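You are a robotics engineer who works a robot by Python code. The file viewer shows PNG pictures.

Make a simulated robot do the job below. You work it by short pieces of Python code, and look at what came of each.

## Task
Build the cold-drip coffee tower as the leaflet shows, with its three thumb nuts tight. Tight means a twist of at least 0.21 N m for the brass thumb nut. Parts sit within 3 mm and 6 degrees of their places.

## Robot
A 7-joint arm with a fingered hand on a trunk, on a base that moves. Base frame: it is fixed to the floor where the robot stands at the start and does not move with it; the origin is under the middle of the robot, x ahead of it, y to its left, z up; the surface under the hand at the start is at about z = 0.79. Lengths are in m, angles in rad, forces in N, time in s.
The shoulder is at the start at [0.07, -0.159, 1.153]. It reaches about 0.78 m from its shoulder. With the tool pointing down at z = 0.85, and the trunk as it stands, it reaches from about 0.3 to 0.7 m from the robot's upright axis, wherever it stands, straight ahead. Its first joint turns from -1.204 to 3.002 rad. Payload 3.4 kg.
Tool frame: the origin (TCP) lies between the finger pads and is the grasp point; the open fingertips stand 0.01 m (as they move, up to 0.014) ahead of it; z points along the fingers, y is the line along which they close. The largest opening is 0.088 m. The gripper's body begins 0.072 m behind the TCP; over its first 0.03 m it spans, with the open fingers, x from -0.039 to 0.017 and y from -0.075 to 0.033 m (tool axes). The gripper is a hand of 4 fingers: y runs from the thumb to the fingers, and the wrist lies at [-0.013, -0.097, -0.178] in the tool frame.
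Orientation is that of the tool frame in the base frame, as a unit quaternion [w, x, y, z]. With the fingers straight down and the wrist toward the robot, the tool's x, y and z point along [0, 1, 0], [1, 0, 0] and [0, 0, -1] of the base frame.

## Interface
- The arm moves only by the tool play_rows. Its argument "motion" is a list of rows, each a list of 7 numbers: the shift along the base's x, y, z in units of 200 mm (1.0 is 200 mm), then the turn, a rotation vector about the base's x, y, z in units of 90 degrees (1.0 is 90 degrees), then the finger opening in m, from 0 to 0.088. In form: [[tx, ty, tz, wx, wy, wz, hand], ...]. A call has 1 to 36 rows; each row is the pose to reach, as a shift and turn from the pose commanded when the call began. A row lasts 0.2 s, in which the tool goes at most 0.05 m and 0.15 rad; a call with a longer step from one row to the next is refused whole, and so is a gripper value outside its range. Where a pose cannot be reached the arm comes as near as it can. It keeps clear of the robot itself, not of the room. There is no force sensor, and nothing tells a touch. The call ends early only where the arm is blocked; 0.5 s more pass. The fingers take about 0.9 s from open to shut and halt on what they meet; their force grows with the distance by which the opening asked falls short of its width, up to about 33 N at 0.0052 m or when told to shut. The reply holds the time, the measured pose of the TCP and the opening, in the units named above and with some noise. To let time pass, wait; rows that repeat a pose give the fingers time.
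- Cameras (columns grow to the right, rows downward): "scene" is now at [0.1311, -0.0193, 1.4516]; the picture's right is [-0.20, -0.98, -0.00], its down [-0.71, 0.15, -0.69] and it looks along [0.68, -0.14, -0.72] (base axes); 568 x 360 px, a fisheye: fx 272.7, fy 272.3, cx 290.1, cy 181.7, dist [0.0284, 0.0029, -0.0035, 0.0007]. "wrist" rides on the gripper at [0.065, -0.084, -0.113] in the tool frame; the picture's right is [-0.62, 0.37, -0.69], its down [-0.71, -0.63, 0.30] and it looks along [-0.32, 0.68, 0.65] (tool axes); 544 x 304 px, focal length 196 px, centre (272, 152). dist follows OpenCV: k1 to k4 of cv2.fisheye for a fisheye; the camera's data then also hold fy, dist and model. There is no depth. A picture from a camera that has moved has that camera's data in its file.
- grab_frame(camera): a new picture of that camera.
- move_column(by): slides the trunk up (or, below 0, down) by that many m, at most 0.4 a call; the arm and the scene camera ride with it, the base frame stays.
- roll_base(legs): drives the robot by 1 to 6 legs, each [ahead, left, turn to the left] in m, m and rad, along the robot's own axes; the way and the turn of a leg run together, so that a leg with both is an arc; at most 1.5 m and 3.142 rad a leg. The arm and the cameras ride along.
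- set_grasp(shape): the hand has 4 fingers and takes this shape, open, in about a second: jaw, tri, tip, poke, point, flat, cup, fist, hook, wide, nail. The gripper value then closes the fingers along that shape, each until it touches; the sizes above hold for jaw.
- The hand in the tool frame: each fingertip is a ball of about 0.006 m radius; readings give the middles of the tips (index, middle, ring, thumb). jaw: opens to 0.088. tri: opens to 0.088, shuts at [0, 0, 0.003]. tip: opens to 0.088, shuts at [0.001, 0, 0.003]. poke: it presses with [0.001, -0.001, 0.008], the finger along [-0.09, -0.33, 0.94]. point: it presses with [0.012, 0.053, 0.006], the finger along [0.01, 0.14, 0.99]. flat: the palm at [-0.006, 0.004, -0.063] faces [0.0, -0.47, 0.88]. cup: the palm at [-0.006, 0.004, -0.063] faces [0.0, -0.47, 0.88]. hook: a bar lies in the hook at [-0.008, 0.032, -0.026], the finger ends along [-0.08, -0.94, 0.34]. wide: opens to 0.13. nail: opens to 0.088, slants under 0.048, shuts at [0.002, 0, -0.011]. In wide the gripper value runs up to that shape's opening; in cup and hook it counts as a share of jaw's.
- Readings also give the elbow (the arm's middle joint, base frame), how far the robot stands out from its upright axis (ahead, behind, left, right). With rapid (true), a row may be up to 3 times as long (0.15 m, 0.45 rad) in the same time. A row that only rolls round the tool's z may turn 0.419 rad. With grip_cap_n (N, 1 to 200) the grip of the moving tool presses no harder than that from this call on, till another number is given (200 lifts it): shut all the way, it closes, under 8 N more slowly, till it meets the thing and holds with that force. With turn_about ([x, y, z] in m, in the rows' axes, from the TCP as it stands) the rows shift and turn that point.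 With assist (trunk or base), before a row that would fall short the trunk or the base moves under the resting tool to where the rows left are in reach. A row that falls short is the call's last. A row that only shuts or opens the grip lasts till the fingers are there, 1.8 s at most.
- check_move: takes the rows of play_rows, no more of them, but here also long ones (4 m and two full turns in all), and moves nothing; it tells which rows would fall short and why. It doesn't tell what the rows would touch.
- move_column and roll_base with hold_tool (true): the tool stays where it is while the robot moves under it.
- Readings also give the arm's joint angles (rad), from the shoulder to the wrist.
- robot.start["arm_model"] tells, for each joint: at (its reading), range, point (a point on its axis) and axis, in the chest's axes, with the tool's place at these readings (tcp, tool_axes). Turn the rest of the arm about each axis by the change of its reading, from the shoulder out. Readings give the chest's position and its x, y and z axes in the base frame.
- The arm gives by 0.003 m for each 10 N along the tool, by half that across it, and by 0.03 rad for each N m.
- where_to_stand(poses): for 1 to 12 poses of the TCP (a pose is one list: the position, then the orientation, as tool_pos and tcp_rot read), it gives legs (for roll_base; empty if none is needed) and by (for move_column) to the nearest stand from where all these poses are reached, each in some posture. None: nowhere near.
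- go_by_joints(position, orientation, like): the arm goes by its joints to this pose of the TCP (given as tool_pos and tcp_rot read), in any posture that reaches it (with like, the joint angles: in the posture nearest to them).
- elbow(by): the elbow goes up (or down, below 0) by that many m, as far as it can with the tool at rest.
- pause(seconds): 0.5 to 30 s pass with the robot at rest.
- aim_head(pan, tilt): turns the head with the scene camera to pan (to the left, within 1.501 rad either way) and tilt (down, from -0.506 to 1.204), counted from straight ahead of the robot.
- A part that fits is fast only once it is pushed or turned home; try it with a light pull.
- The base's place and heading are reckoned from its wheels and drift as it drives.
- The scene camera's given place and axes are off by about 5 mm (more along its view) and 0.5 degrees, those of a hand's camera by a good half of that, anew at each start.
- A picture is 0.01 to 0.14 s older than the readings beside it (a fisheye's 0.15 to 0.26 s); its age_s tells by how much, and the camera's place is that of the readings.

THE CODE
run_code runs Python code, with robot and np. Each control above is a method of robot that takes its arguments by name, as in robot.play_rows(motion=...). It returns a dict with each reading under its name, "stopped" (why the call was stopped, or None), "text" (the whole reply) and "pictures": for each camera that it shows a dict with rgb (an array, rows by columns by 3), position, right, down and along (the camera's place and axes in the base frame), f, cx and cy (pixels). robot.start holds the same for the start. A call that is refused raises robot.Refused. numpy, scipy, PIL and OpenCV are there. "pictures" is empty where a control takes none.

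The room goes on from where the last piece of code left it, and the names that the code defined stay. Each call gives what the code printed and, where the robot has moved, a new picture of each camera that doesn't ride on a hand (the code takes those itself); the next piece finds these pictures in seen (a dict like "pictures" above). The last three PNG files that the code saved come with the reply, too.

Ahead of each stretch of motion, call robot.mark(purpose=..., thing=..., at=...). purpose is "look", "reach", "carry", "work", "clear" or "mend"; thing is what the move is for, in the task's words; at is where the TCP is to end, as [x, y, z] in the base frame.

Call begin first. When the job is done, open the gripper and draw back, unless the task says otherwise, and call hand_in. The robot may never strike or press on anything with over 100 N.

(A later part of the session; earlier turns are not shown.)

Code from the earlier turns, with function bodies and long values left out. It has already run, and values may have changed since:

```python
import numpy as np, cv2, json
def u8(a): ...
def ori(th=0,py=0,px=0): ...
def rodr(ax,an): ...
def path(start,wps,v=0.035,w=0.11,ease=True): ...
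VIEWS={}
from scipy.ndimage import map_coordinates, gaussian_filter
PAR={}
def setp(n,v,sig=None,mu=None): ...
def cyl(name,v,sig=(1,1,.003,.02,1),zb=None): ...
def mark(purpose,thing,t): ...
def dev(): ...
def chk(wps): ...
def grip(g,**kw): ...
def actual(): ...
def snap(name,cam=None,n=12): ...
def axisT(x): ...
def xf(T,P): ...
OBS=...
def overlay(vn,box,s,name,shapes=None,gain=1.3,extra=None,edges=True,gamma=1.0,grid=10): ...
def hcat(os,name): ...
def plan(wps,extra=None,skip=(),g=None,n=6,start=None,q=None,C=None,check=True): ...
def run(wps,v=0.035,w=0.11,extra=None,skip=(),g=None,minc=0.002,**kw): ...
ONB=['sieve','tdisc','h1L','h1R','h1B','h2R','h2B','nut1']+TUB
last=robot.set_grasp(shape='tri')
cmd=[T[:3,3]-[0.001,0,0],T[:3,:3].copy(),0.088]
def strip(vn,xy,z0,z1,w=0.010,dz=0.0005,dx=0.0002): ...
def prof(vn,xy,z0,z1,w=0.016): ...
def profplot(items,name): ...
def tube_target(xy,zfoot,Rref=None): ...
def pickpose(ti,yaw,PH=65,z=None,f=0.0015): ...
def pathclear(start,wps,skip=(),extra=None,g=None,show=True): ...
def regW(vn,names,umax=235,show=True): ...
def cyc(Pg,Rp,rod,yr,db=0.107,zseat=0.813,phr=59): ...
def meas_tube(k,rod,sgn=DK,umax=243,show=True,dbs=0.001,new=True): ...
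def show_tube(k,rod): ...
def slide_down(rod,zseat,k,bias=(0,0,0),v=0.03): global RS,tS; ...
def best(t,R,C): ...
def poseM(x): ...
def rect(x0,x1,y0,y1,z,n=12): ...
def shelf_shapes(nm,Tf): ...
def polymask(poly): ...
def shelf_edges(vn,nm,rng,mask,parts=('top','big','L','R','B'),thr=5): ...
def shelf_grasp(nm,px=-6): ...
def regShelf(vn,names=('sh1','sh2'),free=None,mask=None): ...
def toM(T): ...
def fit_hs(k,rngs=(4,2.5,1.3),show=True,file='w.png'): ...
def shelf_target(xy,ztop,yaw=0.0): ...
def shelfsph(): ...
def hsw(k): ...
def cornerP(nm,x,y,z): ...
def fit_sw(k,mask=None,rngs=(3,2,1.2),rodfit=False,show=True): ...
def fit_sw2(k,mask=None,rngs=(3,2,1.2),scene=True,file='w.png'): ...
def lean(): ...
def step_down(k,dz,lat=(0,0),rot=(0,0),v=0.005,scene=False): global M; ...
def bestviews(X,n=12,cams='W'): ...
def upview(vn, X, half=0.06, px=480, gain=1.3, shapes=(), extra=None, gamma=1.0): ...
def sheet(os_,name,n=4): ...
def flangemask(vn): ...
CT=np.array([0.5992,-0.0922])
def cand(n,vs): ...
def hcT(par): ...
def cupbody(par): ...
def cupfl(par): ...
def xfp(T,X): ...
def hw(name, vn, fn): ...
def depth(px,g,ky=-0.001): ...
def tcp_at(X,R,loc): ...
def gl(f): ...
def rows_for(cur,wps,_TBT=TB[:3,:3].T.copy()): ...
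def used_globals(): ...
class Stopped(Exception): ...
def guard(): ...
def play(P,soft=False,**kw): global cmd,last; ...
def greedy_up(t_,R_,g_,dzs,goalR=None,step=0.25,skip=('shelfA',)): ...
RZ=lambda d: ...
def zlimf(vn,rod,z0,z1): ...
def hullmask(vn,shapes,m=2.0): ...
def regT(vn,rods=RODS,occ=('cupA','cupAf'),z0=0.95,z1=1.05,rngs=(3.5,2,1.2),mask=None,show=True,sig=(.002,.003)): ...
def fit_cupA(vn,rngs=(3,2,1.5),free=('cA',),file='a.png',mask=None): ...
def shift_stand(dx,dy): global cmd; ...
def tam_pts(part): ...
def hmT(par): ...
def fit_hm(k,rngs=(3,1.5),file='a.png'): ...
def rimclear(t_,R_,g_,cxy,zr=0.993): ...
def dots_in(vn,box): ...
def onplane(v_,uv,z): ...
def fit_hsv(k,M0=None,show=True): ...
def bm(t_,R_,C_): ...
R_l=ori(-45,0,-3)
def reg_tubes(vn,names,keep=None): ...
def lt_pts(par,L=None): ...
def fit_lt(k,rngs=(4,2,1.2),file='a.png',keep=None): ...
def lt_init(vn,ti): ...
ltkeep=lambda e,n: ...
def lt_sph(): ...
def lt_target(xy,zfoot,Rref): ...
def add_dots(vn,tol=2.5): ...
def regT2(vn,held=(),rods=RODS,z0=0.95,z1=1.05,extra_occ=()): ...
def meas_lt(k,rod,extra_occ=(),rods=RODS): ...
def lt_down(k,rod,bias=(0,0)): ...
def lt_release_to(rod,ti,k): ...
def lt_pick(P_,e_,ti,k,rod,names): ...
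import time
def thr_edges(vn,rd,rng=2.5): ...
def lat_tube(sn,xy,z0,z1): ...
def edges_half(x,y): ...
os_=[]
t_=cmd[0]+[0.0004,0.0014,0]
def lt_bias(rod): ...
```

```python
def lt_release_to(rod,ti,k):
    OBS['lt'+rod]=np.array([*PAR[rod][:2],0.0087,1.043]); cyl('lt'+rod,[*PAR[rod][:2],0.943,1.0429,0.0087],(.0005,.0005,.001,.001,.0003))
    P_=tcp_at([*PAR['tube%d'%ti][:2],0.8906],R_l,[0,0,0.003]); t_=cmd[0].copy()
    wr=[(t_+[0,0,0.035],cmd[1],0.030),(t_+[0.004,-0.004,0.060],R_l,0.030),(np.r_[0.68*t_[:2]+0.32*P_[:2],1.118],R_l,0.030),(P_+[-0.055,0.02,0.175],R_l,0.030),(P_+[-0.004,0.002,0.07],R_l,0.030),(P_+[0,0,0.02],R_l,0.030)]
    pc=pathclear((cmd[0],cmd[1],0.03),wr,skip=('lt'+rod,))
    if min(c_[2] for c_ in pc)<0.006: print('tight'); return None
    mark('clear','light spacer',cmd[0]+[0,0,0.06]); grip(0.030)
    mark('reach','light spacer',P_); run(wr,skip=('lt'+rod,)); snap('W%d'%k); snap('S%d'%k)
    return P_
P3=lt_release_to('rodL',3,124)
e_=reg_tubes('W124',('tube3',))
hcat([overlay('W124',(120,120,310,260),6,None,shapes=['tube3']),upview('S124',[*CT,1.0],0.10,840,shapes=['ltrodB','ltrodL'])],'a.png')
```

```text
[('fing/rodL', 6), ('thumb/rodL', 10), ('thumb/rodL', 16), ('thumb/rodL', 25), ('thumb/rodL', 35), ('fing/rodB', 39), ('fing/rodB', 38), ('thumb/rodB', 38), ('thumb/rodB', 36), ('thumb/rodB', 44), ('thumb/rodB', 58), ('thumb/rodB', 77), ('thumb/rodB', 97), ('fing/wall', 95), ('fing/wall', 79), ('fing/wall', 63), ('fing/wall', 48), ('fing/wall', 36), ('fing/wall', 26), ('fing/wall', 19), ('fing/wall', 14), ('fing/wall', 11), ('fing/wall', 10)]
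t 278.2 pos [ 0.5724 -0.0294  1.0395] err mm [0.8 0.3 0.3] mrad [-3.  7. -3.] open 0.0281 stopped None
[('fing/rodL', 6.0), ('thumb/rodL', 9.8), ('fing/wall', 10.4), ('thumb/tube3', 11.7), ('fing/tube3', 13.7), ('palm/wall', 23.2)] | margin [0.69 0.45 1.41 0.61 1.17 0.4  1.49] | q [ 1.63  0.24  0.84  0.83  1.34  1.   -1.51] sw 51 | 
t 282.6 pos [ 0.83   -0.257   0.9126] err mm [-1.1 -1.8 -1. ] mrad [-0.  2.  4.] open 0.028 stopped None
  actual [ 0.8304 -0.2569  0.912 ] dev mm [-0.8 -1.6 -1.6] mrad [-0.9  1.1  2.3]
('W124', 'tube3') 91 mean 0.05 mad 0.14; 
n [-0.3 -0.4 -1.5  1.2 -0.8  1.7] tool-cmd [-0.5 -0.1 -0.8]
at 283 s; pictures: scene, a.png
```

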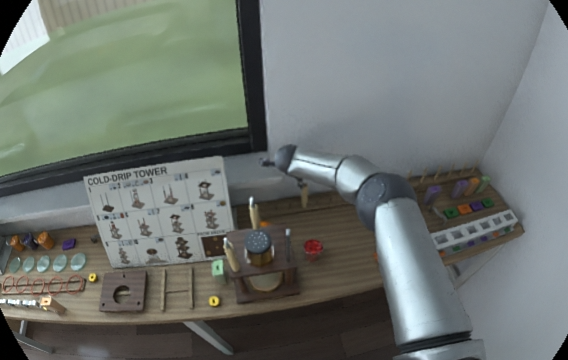

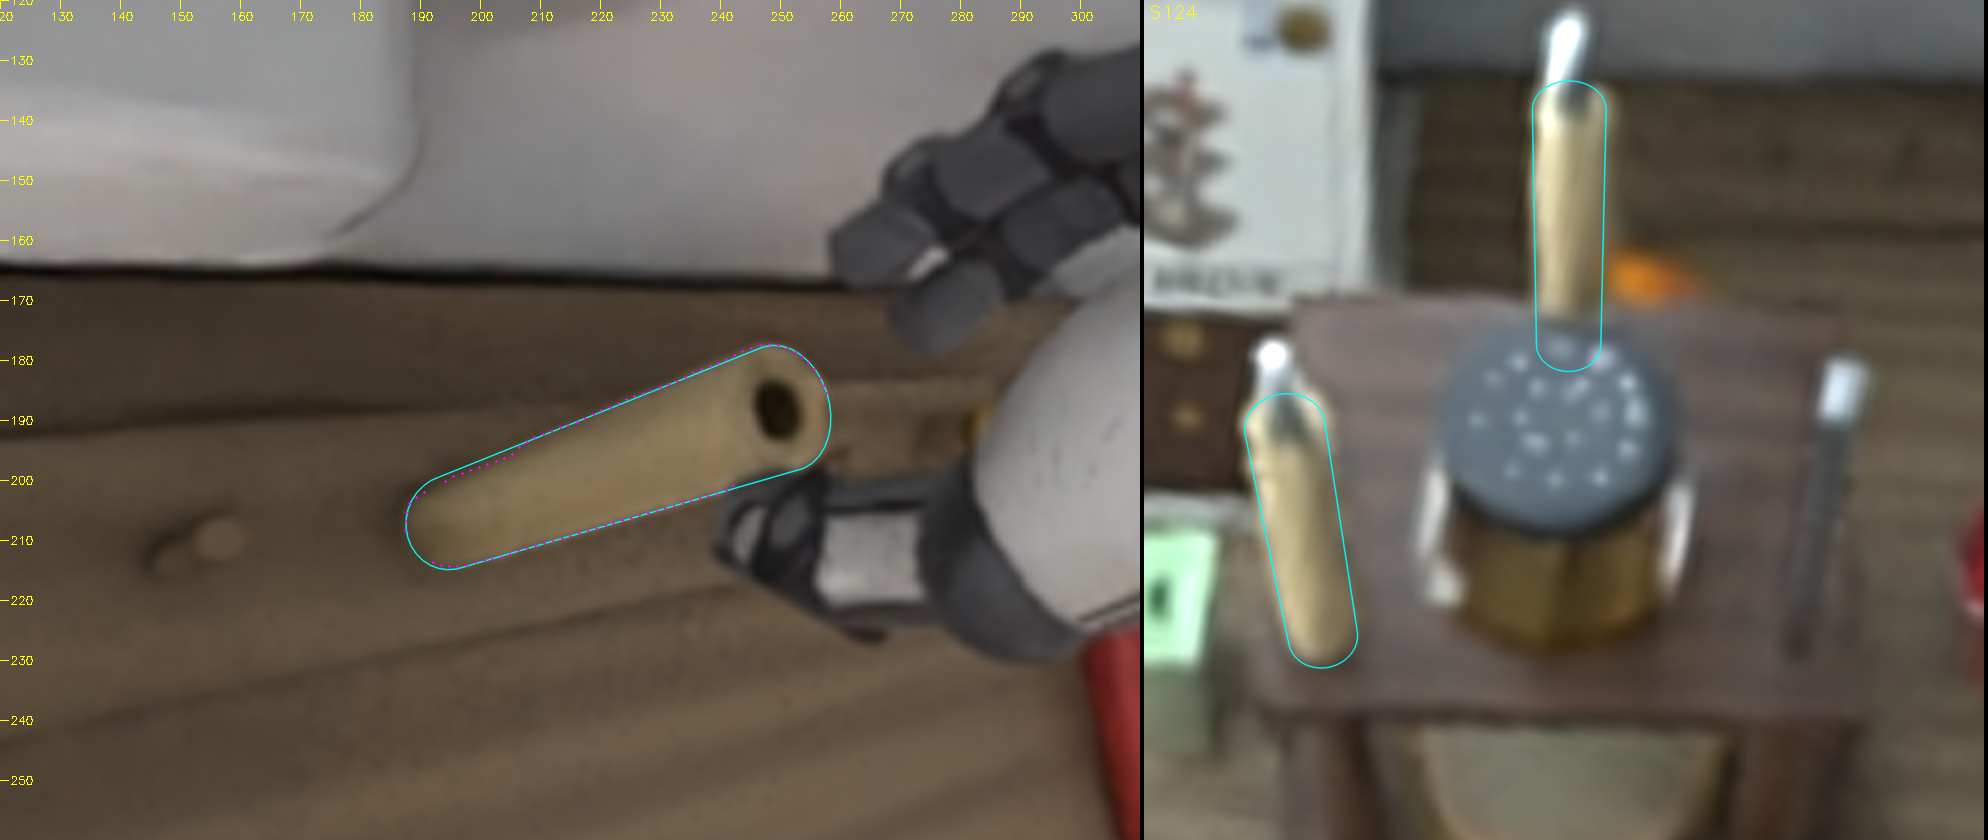

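```python
if lt_pick(P3,e_*0.6,3,125,'rodR',None):
    P_h,R_h=lt_target(PAR['rodR'][:2]+[0.0003,0.0008],1.0712+0.005,ori(-42,0,-3)); print(P_h)
    wr=[(np.array([0.76,-0.245,1.06]),R_l,0.0),(np.array([0.66,-0.195,1.175]),R_h,0.0),(P_h+[0.010,-0.005,0.016],R_h,0.0),(P_h,R_h,0.0)]
    pc=pathclear(cmd,wr,extra=lt_sph(),g=0.012); plan(wr,lt_sph(),g=0.012)
    if chk(wr)=='every row is in reach' and min(c_[2] for c_ in pc)>0.003:
        P_=path(cmd,wr); play(P_+[P_[-1]]); dev(); snap('W127'); snap('S127')
        fit_lt(127,keep=ltkeep,file=None)
        B_=meas_lt(127,'rodR',extra_occ=['ltrodB','ltrodL'],rods=['rodR'])
```

```text
[('fing/wall', 10.1), ('palm/wall', 22.9), ('thumb/sill', 45.8), ('thumb/wall', 46.9), ('cam/wall', 49.6), ('palm/sill', 58.9)] | margin [1.34 0.61 1.74 0.75 1.52 1.02 1.5 ] | q [ 1.58  0.21  0.82  0.78  1.34  0.97 -1.5 ] sw 49 | 
t 283.6 pos [ 0.8311 -0.2548  0.8951] err mm [-0.4  0.4  1.5] mrad [-0.  2.  4.] open 0.028 stopped None
  actual [ 0.8308 -0.255   0.8943] dev mm [-0.6  0.2  0.7] mrad [-0.2  1.8  1.9]
t 285.2 pos [ 0.8311 -0.255   0.8951] err mm [-0.4  0.2  1.5] mrad [-0.  2.  4.] open 0.0075 stopped None
[[0.0082, 0.0089, 0.0037], [-0.0069, 0.0101, 0.0037], [-0.0212, -0.0063, -0.0504], [0.0, -0.0137, 0.0031]]
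('T125', 'lt') 82 mean 0.01 mad 0.22; 
top [-0.3  0.3 -3. ] foot [-1.2 -4.8 96.8] world dir [-0.007 -0.008 -1.   ]
odd grip
at 285 s; pictures: scene
```

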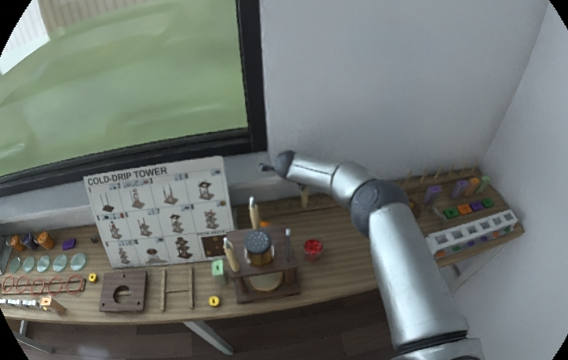

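```python
OBS.pop('tube3'); ONB.remove('tube3')
mark('carry','light spacer',[*PAR['rodR'][:2],1.037])
run([(cmd[0]+[0,0,0.034],R_l,0.0),(cmd[0]+[-0.012,0.002,0.075],R_l,0.0)],v=0.018,g=0.014); snap('W126'); print(last['fingertips'])
fit_lt(126,keep=ltkeep,file=None)
P_h,R_h=lt_target(PAR['rodR'][:2]+[0.0003,0.0008],1.0712+0.005,ori(-42,0,-3)); print(P_h)
wr=[(np.array([0.76,-0.245,1.06]),R_l,0.0),(np.array([0.66,-0.195,1.175]),R_h,0.0),(P_h+[0.010,-0.005,0.016],R_h,0.0),(P_h,R_h,0.0)]
pc=pathclear(cmd,wr,extra=lt_sph(),g=0.012); plan(wr,lt_sph(),g=0.012)
if chk(wr)=='every row is in reach' and min(c_[2] for c_ in pc)>0.003 and abs(PAR['lt'][2]+0.004)<0.003:
    P_=path(cmd,wr); play(P_+[P_[-1]]); dev(); snap('W127'); snap('S127')
    fit_lt(127,keep=ltkeep,file=None)
    B_=meas_lt(127,'rodR',extra_occ=['ltrodB','ltrodL'],rods=['rodR'])
```

```text
[('fing/wall', 12.6), ('palm/wall', 22.9), ('thumb/wall', 46.9), ('thumb/sill', 47.5), ('cam/wall', 49.6), ('palm/sill', 62.3)] | margin [1.17 0.62 1.73 0.76 1.5  0.93 1.49] | q [ 1.8   0.31  0.83  1.04  1.36  1.08 -1.47] sw 51 | 
t 287.0 pos [ 0.8182 -0.2519  0.9693] err mm [-1.2  1.3  0.7] mrad [-0.  2.  4.] open 0.0076 stopped None
  actual [ 0.8178 -0.2529  0.9687] dev mm [-1.7  0.3  0.1] mrad [-0.8  0.9  2. ]
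[[0.0065, 0.0099, 0.0043], [-0.0069, 0.0101, 0.0037], [-0.0214, -0.0047, -0.0519], [0.0, -0.0137, 0.0031]]
('T126', 'lt') 83 mean 0.19 mad 0.19; 
top [-0.3  0.7 -2.8] foot [-0.5 -5.3 96.9] world dir [-0.008  0.003 -1.   ]
[ 0.56961086 -0.1509751   1.17328623]
[('fing/wall', 28), ('fing/wall', 34), ('fing/wall', 40), ('fing/wall', 47), ('fing/wall', 53), ('fing/wall', 59), ('fing/wall', 66), ('fing/wall', 73), ('fing/wall', 80), ('fing/wall', 87), ('fing/wall', 94), ('fing/wall', 100), ('held/shelfA', 104), ('held/shelfA', 104), ('held/shelfA', 106), ('held/shelfA', 108), ('held/shelfA', 112), ('held/shelfA', 115), ('held/ltrodB', 113), ('held/ltrodB', 108), ('held/ltrodB', 104), ('held/rodB', 98), ('held/rodR', 92), ('held/rodR', 81), ('held/rodR', 70), ('held/rodR', 60), ('held/rodR', 49), ('held/rodR', 40), ('held/rodR', 31), ('held/rodR', 25), ('held/rodR', 20), ('held/rodR', 10)]
[('held/rodR', 4.7), ('fing/wall', 27.6), ('palm/wall', 37.6), ('held/wall', 54.5), ('thumb/wall', 61.6), ('held/sill', 61.7)] | margin [0.41 0.72 1.49 0.41 1.16 0.39 1.53] | q [ 2.54  0.52  1.07  2.1   1.7   1.6  -1.07] sw 49 | every row is in reach
t 290.7 pos [ 0.5685 -0.1495  1.1754] err mm [-1.1  1.5  2.1] mrad [-4.  4. -1.] open 0.0086 stopped None
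  actual [ 0.5689 -0.1496  1.1738] dev mm [-0.8  1.3  0.5] mrad [-2.   4.  -1.8]
('T127', 'lt') 64 mean -0.05 mad 0.37; 
top [ 0.9  1.7 -2.9] foot [ 2.6 -2.6 96.9] world dir [ 0.022  0.002 -1.   ]
('W127', 'rodR') 38 mean -0.10 mad 0.34; ('W127', 'sw.box') 209 mean -0.06 mad 0.30; 
dots 18 n [ 1.8 -0.9  1.1  0.4 -3.  -4.4] tool-cmd [ 0.1 -0.3  1.3]
foot-rod [3.82 0.93 6.39] dir [ 0.019  0.003 -1.   ] az [-11, -77]
at 291 s; pictures: scene, p.png, w.png
```

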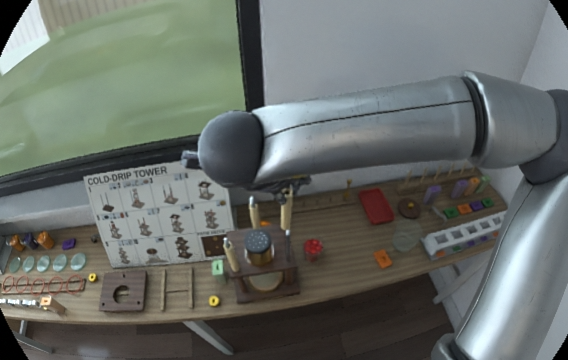

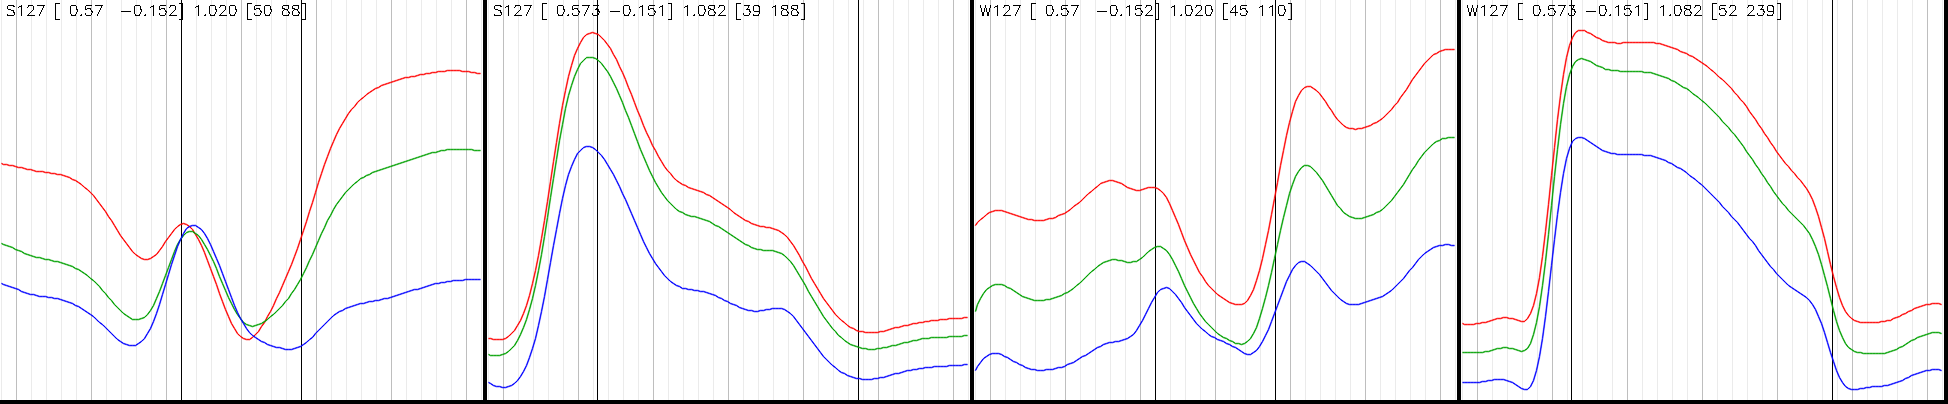

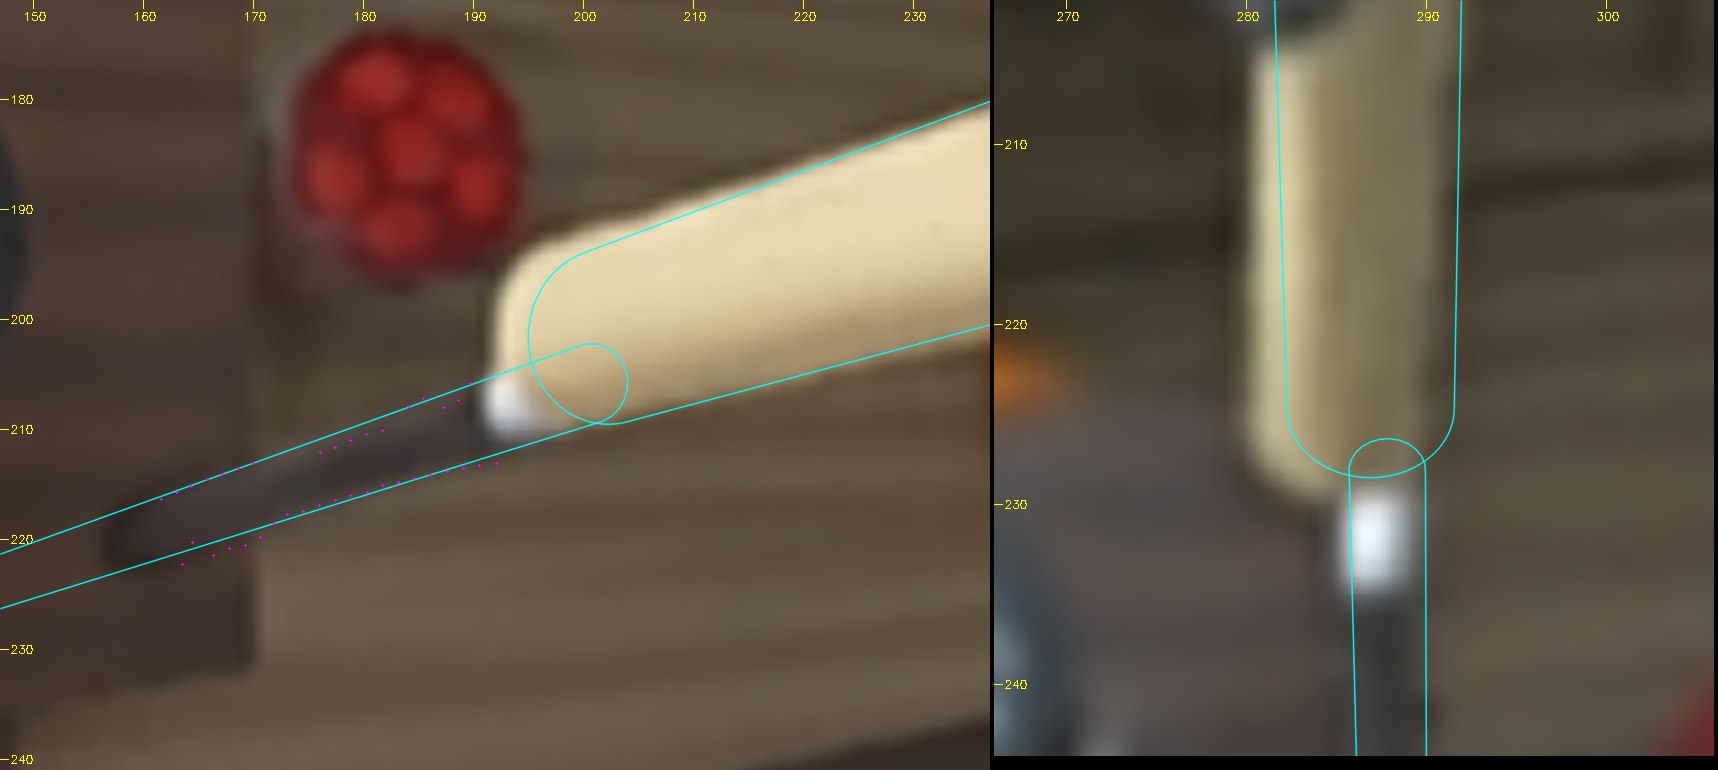

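```python
print(last['fingertips'])
setp('lt',[0,0.0007,-0.0028,0.06,0.06],[1]*5)
fit_lt(127,keep=ltkeep,rngs=(6,4,2,1.2),file='a.png')
B_=meas_lt(127,'rodR',extra_occ=['ltrodB','ltrodL'],rods=['rodR'])
for z0 in(1.080,1.09,1.10,1.115):
    x,y=lat_tube('S127',PAR['rodR'][:2],z0,z0+0.01); l_,r_=edges_half(x,y); print(z0,round(l_,1),round(r_,1),'centre %.1f'%((l_+r_)/2))
```

```text
[[0.0082, 0.0109, 0.0033], [-0.0067, 0.0112, 0.0038], [-0.0214, -0.0047, -0.0519], [0.0, -0.0137, 0.0031]]
('T127', 'lt') 88 mean -0.00 mad 0.28; 
top [ 0.2  1.1 -3.4] foot [ 5.9 -6.1 96.1] world dir [ 0.023  0.052 -0.998]
('W127', 'rodR') 36 mean -0.11 mad 0.32; ('W127', 'sw.box') 209 mean -0.04 mad 0.31; 
dots 18 n [ 1.9 -0.9  1.   0.3 -2.9 -4.3] tool-cmd [ 0.1 -0.3  1.3]
foot-rod [3.35 5.79 7.08] dir [ 0.023  0.052 -0.998] az [-11, -77]
1.08 -9.4 5.0 centre -2.2
1.09 -15.8 1.8 centre -7.0
1.1 -15.8 7.6 centre -4.1
1.115 -15.4 8.6 centre -3.4
at 291 s; pictures: a.png, p.png, w.png
```

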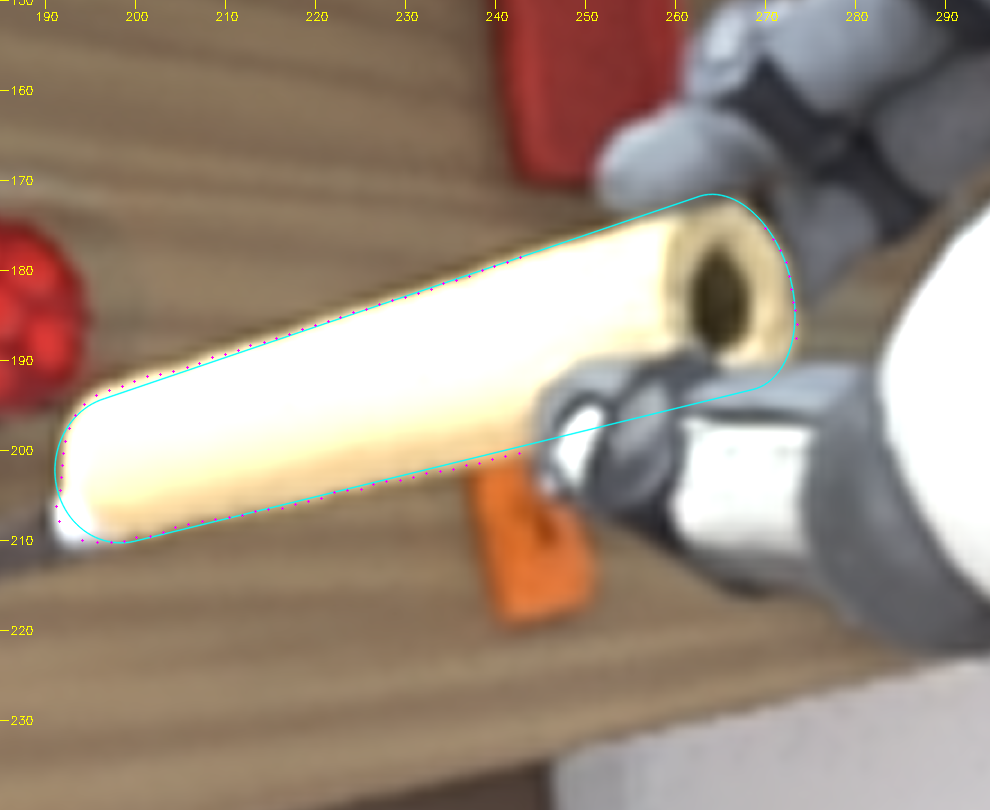

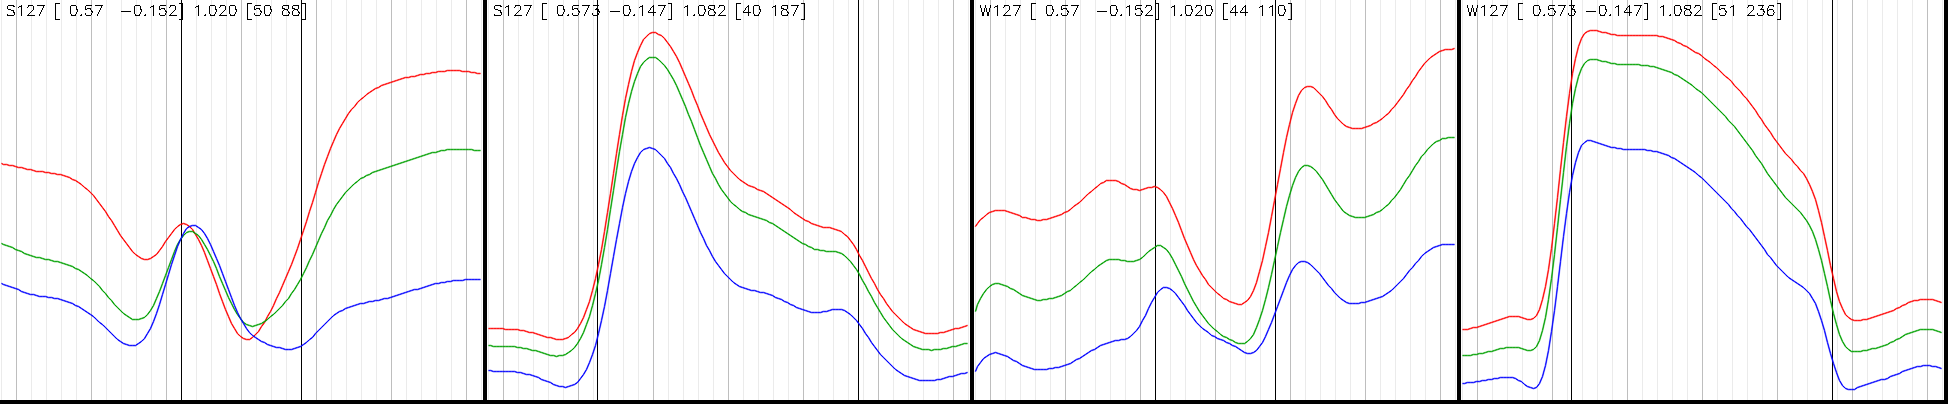

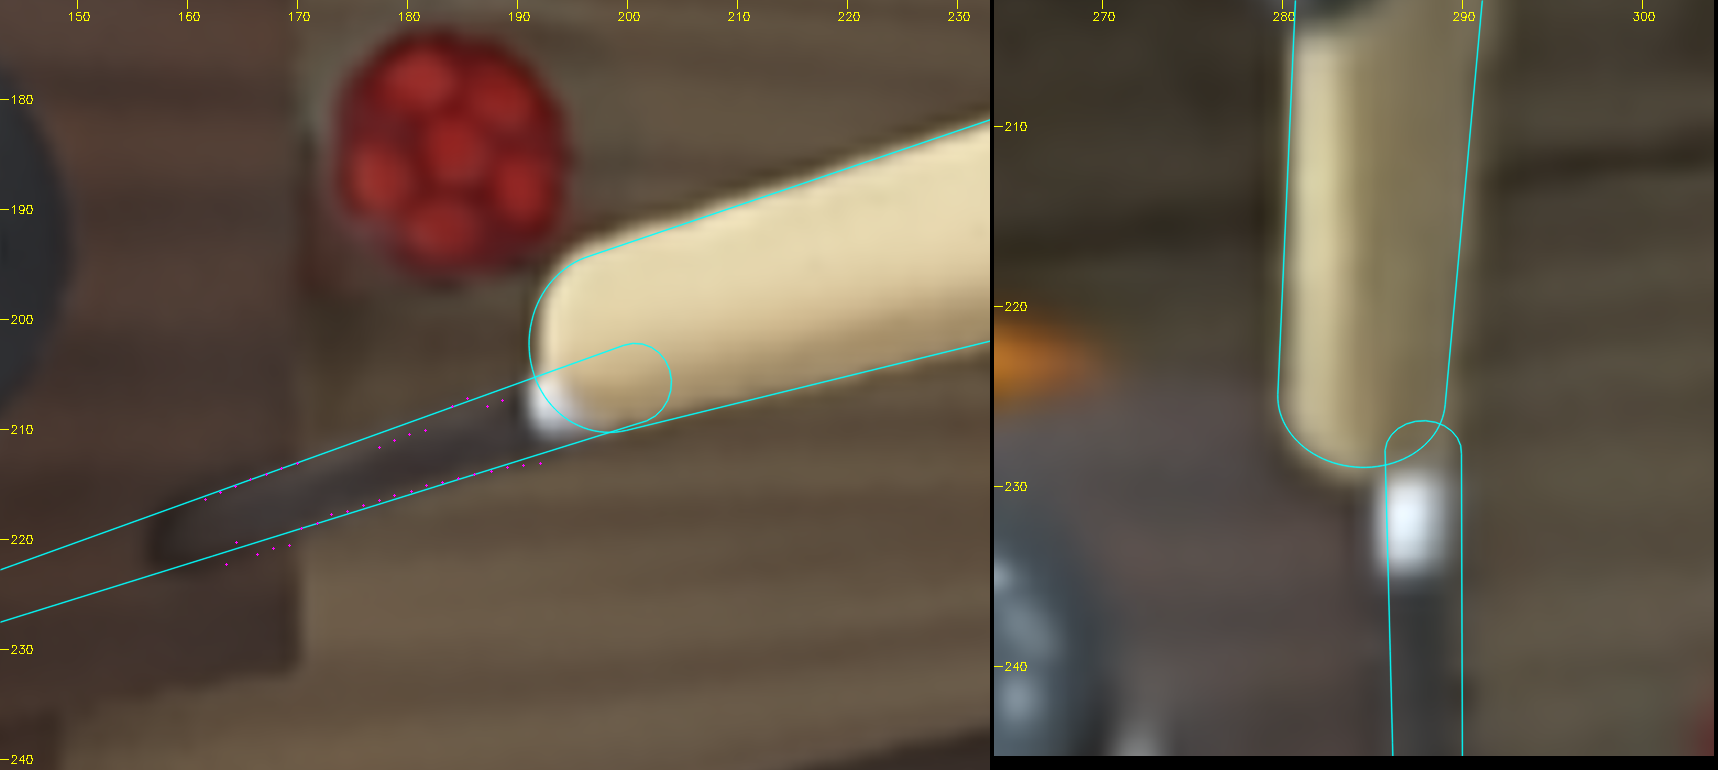

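```python
def lt_correct(da,dl,dz,frac=0.8):
    M_=axisT(PAR['lt']); foot=xf(M_,[0,0,0.0999]); B0=cmd[0]+cmd[1]@foot
    d_=cmd[1]@M_[:3,2]; ax_=np.cross(d_,[0,0,-1.]); s_=np.linalg.norm(ax_); R_=rodr(ax_/s_,frac*np.arcsin(s_))@cmd[1]
    return B0+np.array([da,dl,dz])-R_@foot,R_
t_,R_=lt_correct(-0.0040,-0.0045,-0.001)
play([(t_,R_,0.0),(t_,R_,0.0)]); dev(); snap('W128'); snap('S128'); print(last['fingertips'])
ltkeep2=lambda e,n:ltkeep(e,n)&~((e[:,0]<199)&(e[:,1]>199)&(e[:,1]<208))
fit_lt(128,keep=ltkeep2,file=None)
B_=meas_lt(128,'rodR',extra_occ=['ltrodB','ltrodL'],rods=['rodR'])
```

```text
t 291.3 pos [ 0.568  -0.1495  1.1725] err mm [0. 2. 0.] mrad [-1. -0. -2.] open 0.0086 stopped None
  actual [ 0.5679 -0.1496  1.1722] dev mm [-0.1  1.8 -0.3] mrad [-1.7 -0.5 -1.8]
[[0.0082, 0.0109, 0.0033], [-0.0067, 0.0112, 0.0038], [-0.0214, -0.0047, -0.0519], [0.0, -0.0137, 0.0031]]
('T128', 'lt') 80 mean 0.04 mad 0.09; 
top [-0.3  0.6 -3.4] foot [ 6.  -5.  96.2] world dir [ 0.023  0.002 -1.   ]
('W128', 'rodR') 43 mean -0.38 mad 0.47; ('W128', 'sw.box') 215 mean -0.10 mad 0.24; 
dots 18 n [ 1.9 -1.3  0.8  0.6 -2.7 -4.9] tool-cmd [1.2 0.4 0.9]
foot-rod [1.78 1.24 5.65] dir [ 0.02   0.003 -1.   ] az [-11, -78]
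at 291 s; pictures: scene, p.png, w.png
```

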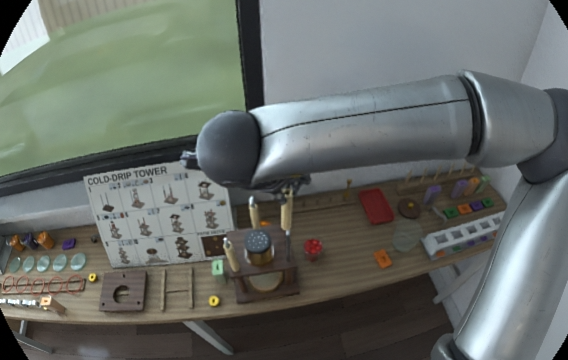

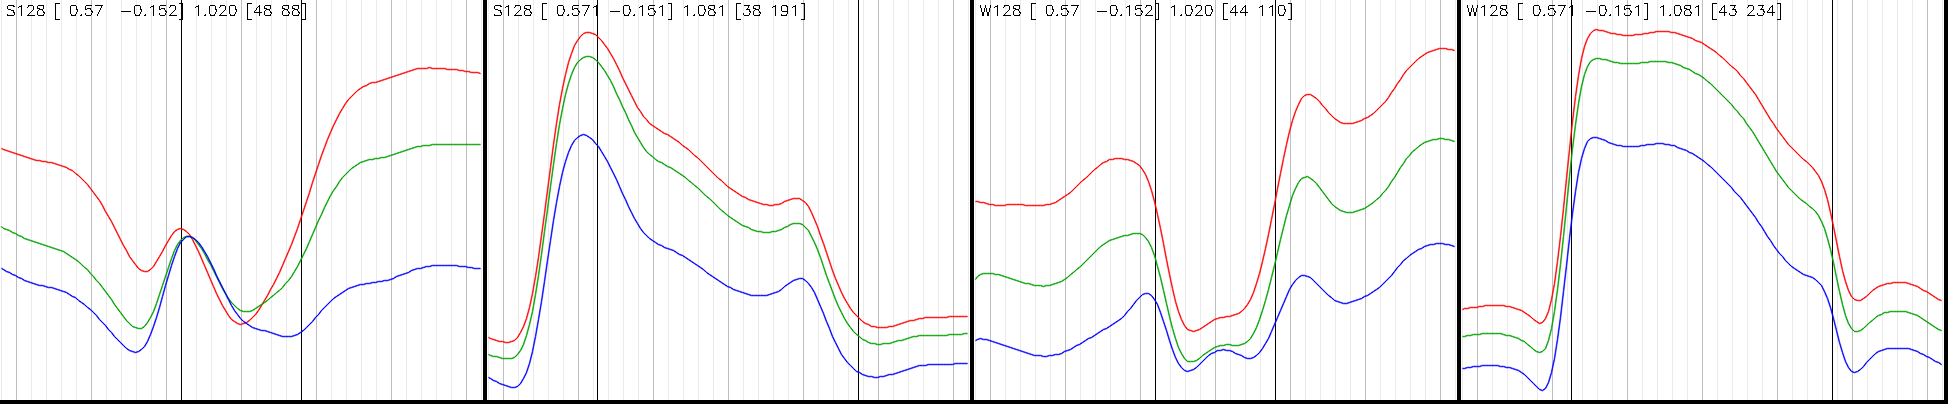

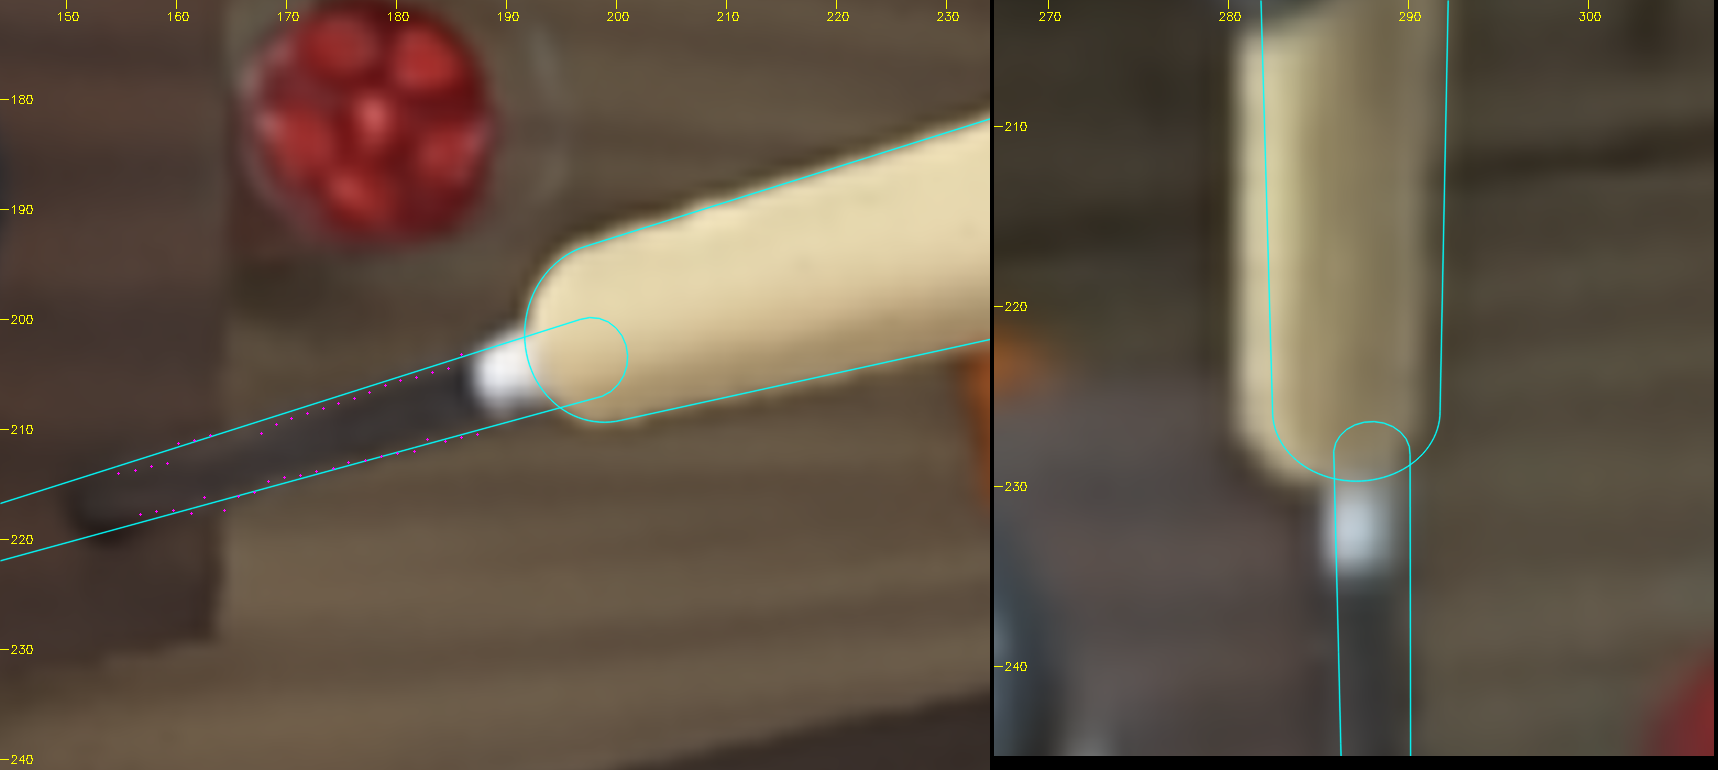

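```python
def wait(s=0.5):
    global last
    last=robot.pause(seconds=s); print('t',last['time'])
wait(0.5); dev(); snap('W129'); snap('S129'); print(last['fingertips'])
fit_lt(129,keep=ltkeep2,file=None)
B_=meas_lt(129,'rodR',extra_occ=['ltrodB','ltrodL'],rods=['rodR'])
```

```text
t 291.8
  actual [ 0.5678 -0.15    1.1722] dev mm [-0.2  1.5 -0.3] mrad [-3.7  0.7 -0.8]
[[0.0067, 0.0104, 0.0042], [-0.0081, 0.0109, 0.0045], [-0.0214, -0.0047, -0.0519], [0.0013, -0.0138, 0.0026]]
('T129', 'lt') 54 mean -0.13 mad 0.56; 
top [-1.9 -0.4 -3. ] foot [ 2.6 -5.7 96.7] world dir [ 0.011 -0.015 -1.   ]
('W129', 'rodR') 42 mean -0.23 mad 0.23; ('W129', 'sw.box') 215 mean 0.00 mad 0.24; 
dots 18 n [ 1.8 -1.4  0.8 -0.5 -1.1 -5.1] tool-cmd [ 1.  -0.1  1. ]
foot-rod [-1.45 -1.62  5.4 ] dir [ 0.007 -0.015 -1.   ] az [-11, -78]
at 292 s; pictures: scene, p.png, w.png
```

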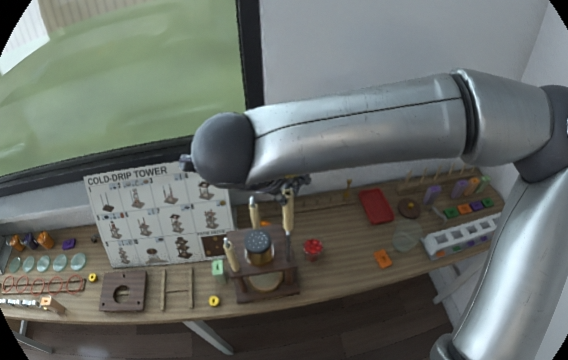

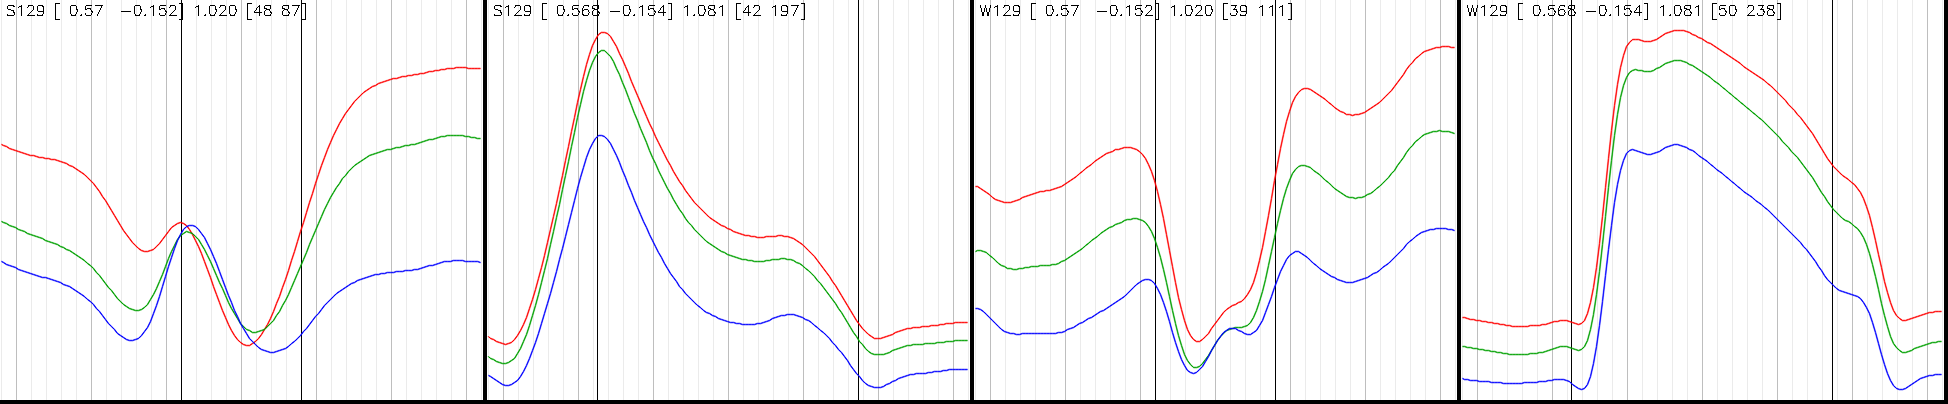

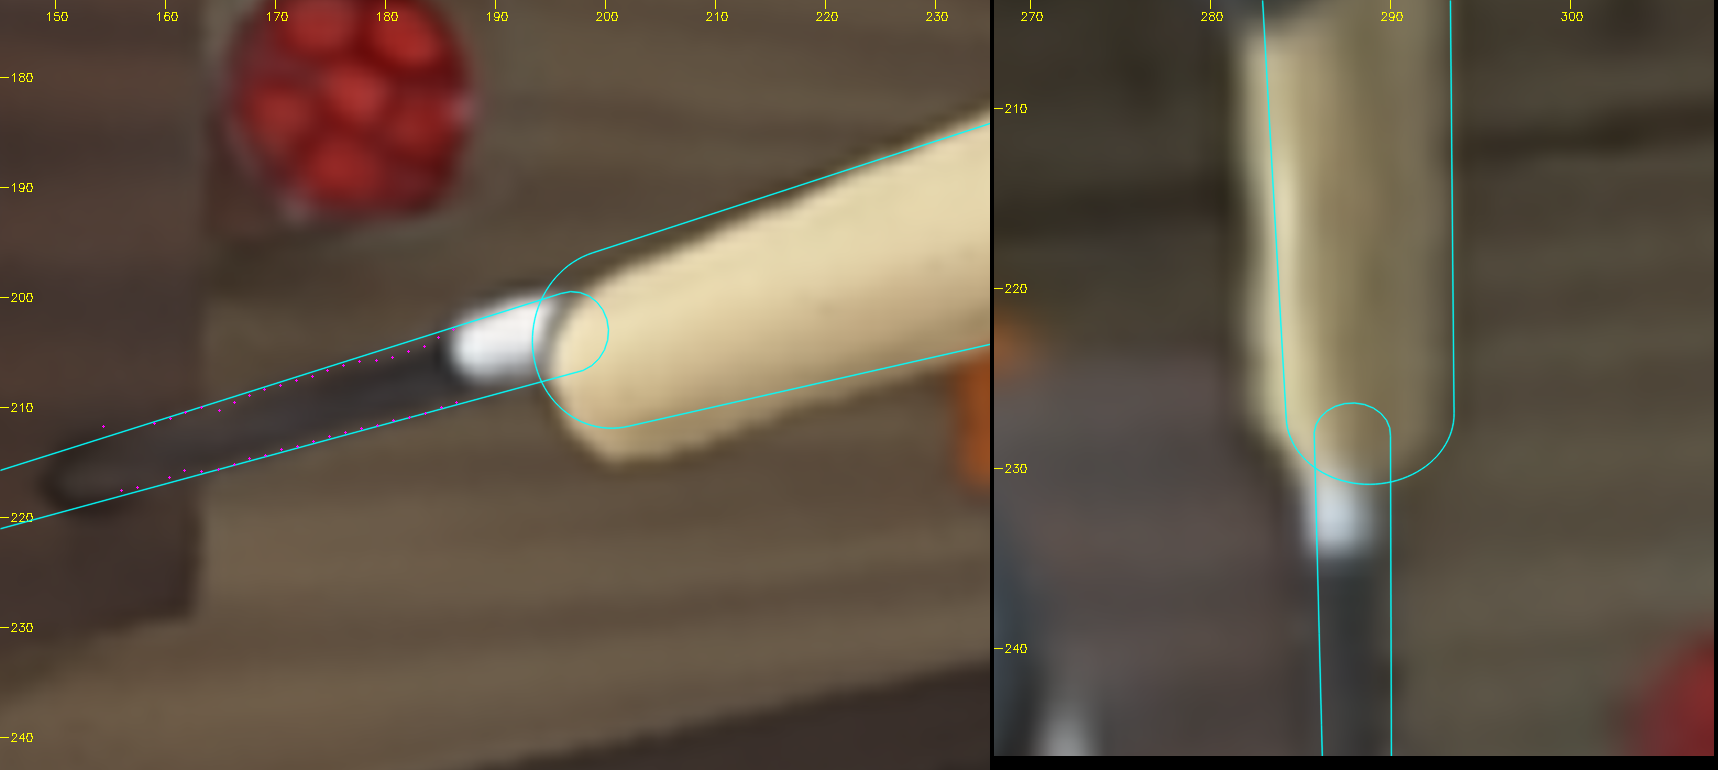

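```python
def foot_uv(rgb):
    y_=(rgb[...,0]+rgb[...,1])/2-rgb[...,2]*0.8; y_=gaussian_filter(rgb.mean(2),0.6)
    col=y_[188:222,208]; m_=col>(col.max()+np.r_[col[:2],col[-2:]].mean())/2; idx=np.nonzero(m_)[0]; return 188+(idx[0]+idx[-1])/2
fr=[]
for i_ in range(6):
    r_=robot.grab_frame(camera='wrist'); im=np.array(r_['pictures']['wrist']['rgb'],float); fr.append(im); print(r_.get('time'),foot_uv(im)); time.sleep(0.13)
print([foot_uv(VIEWS[v_]['rgb']) for v_ in('W125','W126','W127','W128','W129')])
hcat([cv2.resize(u8(f_[160:225,180:290]),None,fx=3,fy=3,interpolation=cv2.INTER_CUBIC) for f_ in fr[:5]],'a.png')
```

```text
None 203.0
None 203.0
None 202.5
None 203.0
None 202.5
None 202.5
[np.float64(204.5), np.float64(204.5), np.float64(197.0), np.float64(197.0), np.float64(202.5)]
at 292 s; pictures: a.png
```

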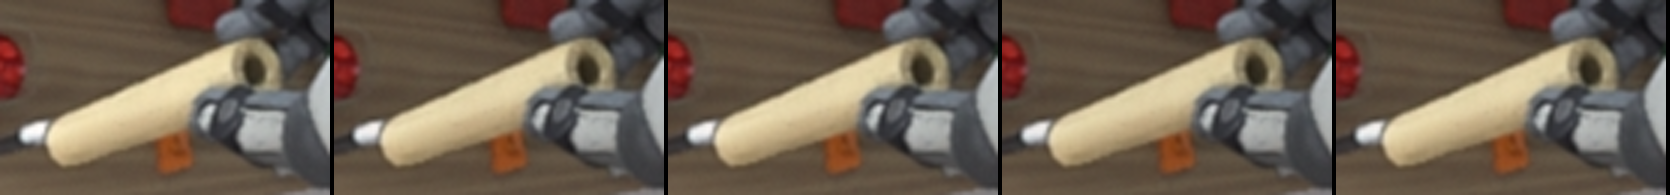

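```python
setp('lt',[-0.0003,0.0006,-0.0034,0.06,0.0],[1]*5)
fit_lt(129,keep=ltkeep2,rngs=(5,3,2,1.2),file='a.png')
B_=meas_lt(129,'rodR',extra_occ=['ltrodB','ltrodL'],rods=['rodR'])
```

```text
('T129', 'lt') 77 mean 0.00 mad 0.12; 
top [ 0.1  0.8 -3.1] foot [-0.5 -6.7 96.6] world dir [-0.044 -0.039 -0.998]
('W129', 'rodR') 42 mean -0.22 mad 0.22; ('W129', 'sw.box') 213 mean -0.02 mad 0.23; 
dots 18 n [ 1.7 -1.4  0.9 -0.7 -1.1 -4.8] tool-cmd [ 1.  -0.1  0.8]
foot-rod [-4.3  -3.29  5.46] dir [-0.044 -0.039 -0.998] az [-11, -78]
at 292 s; pictures: a.png, p.png, w.png
```

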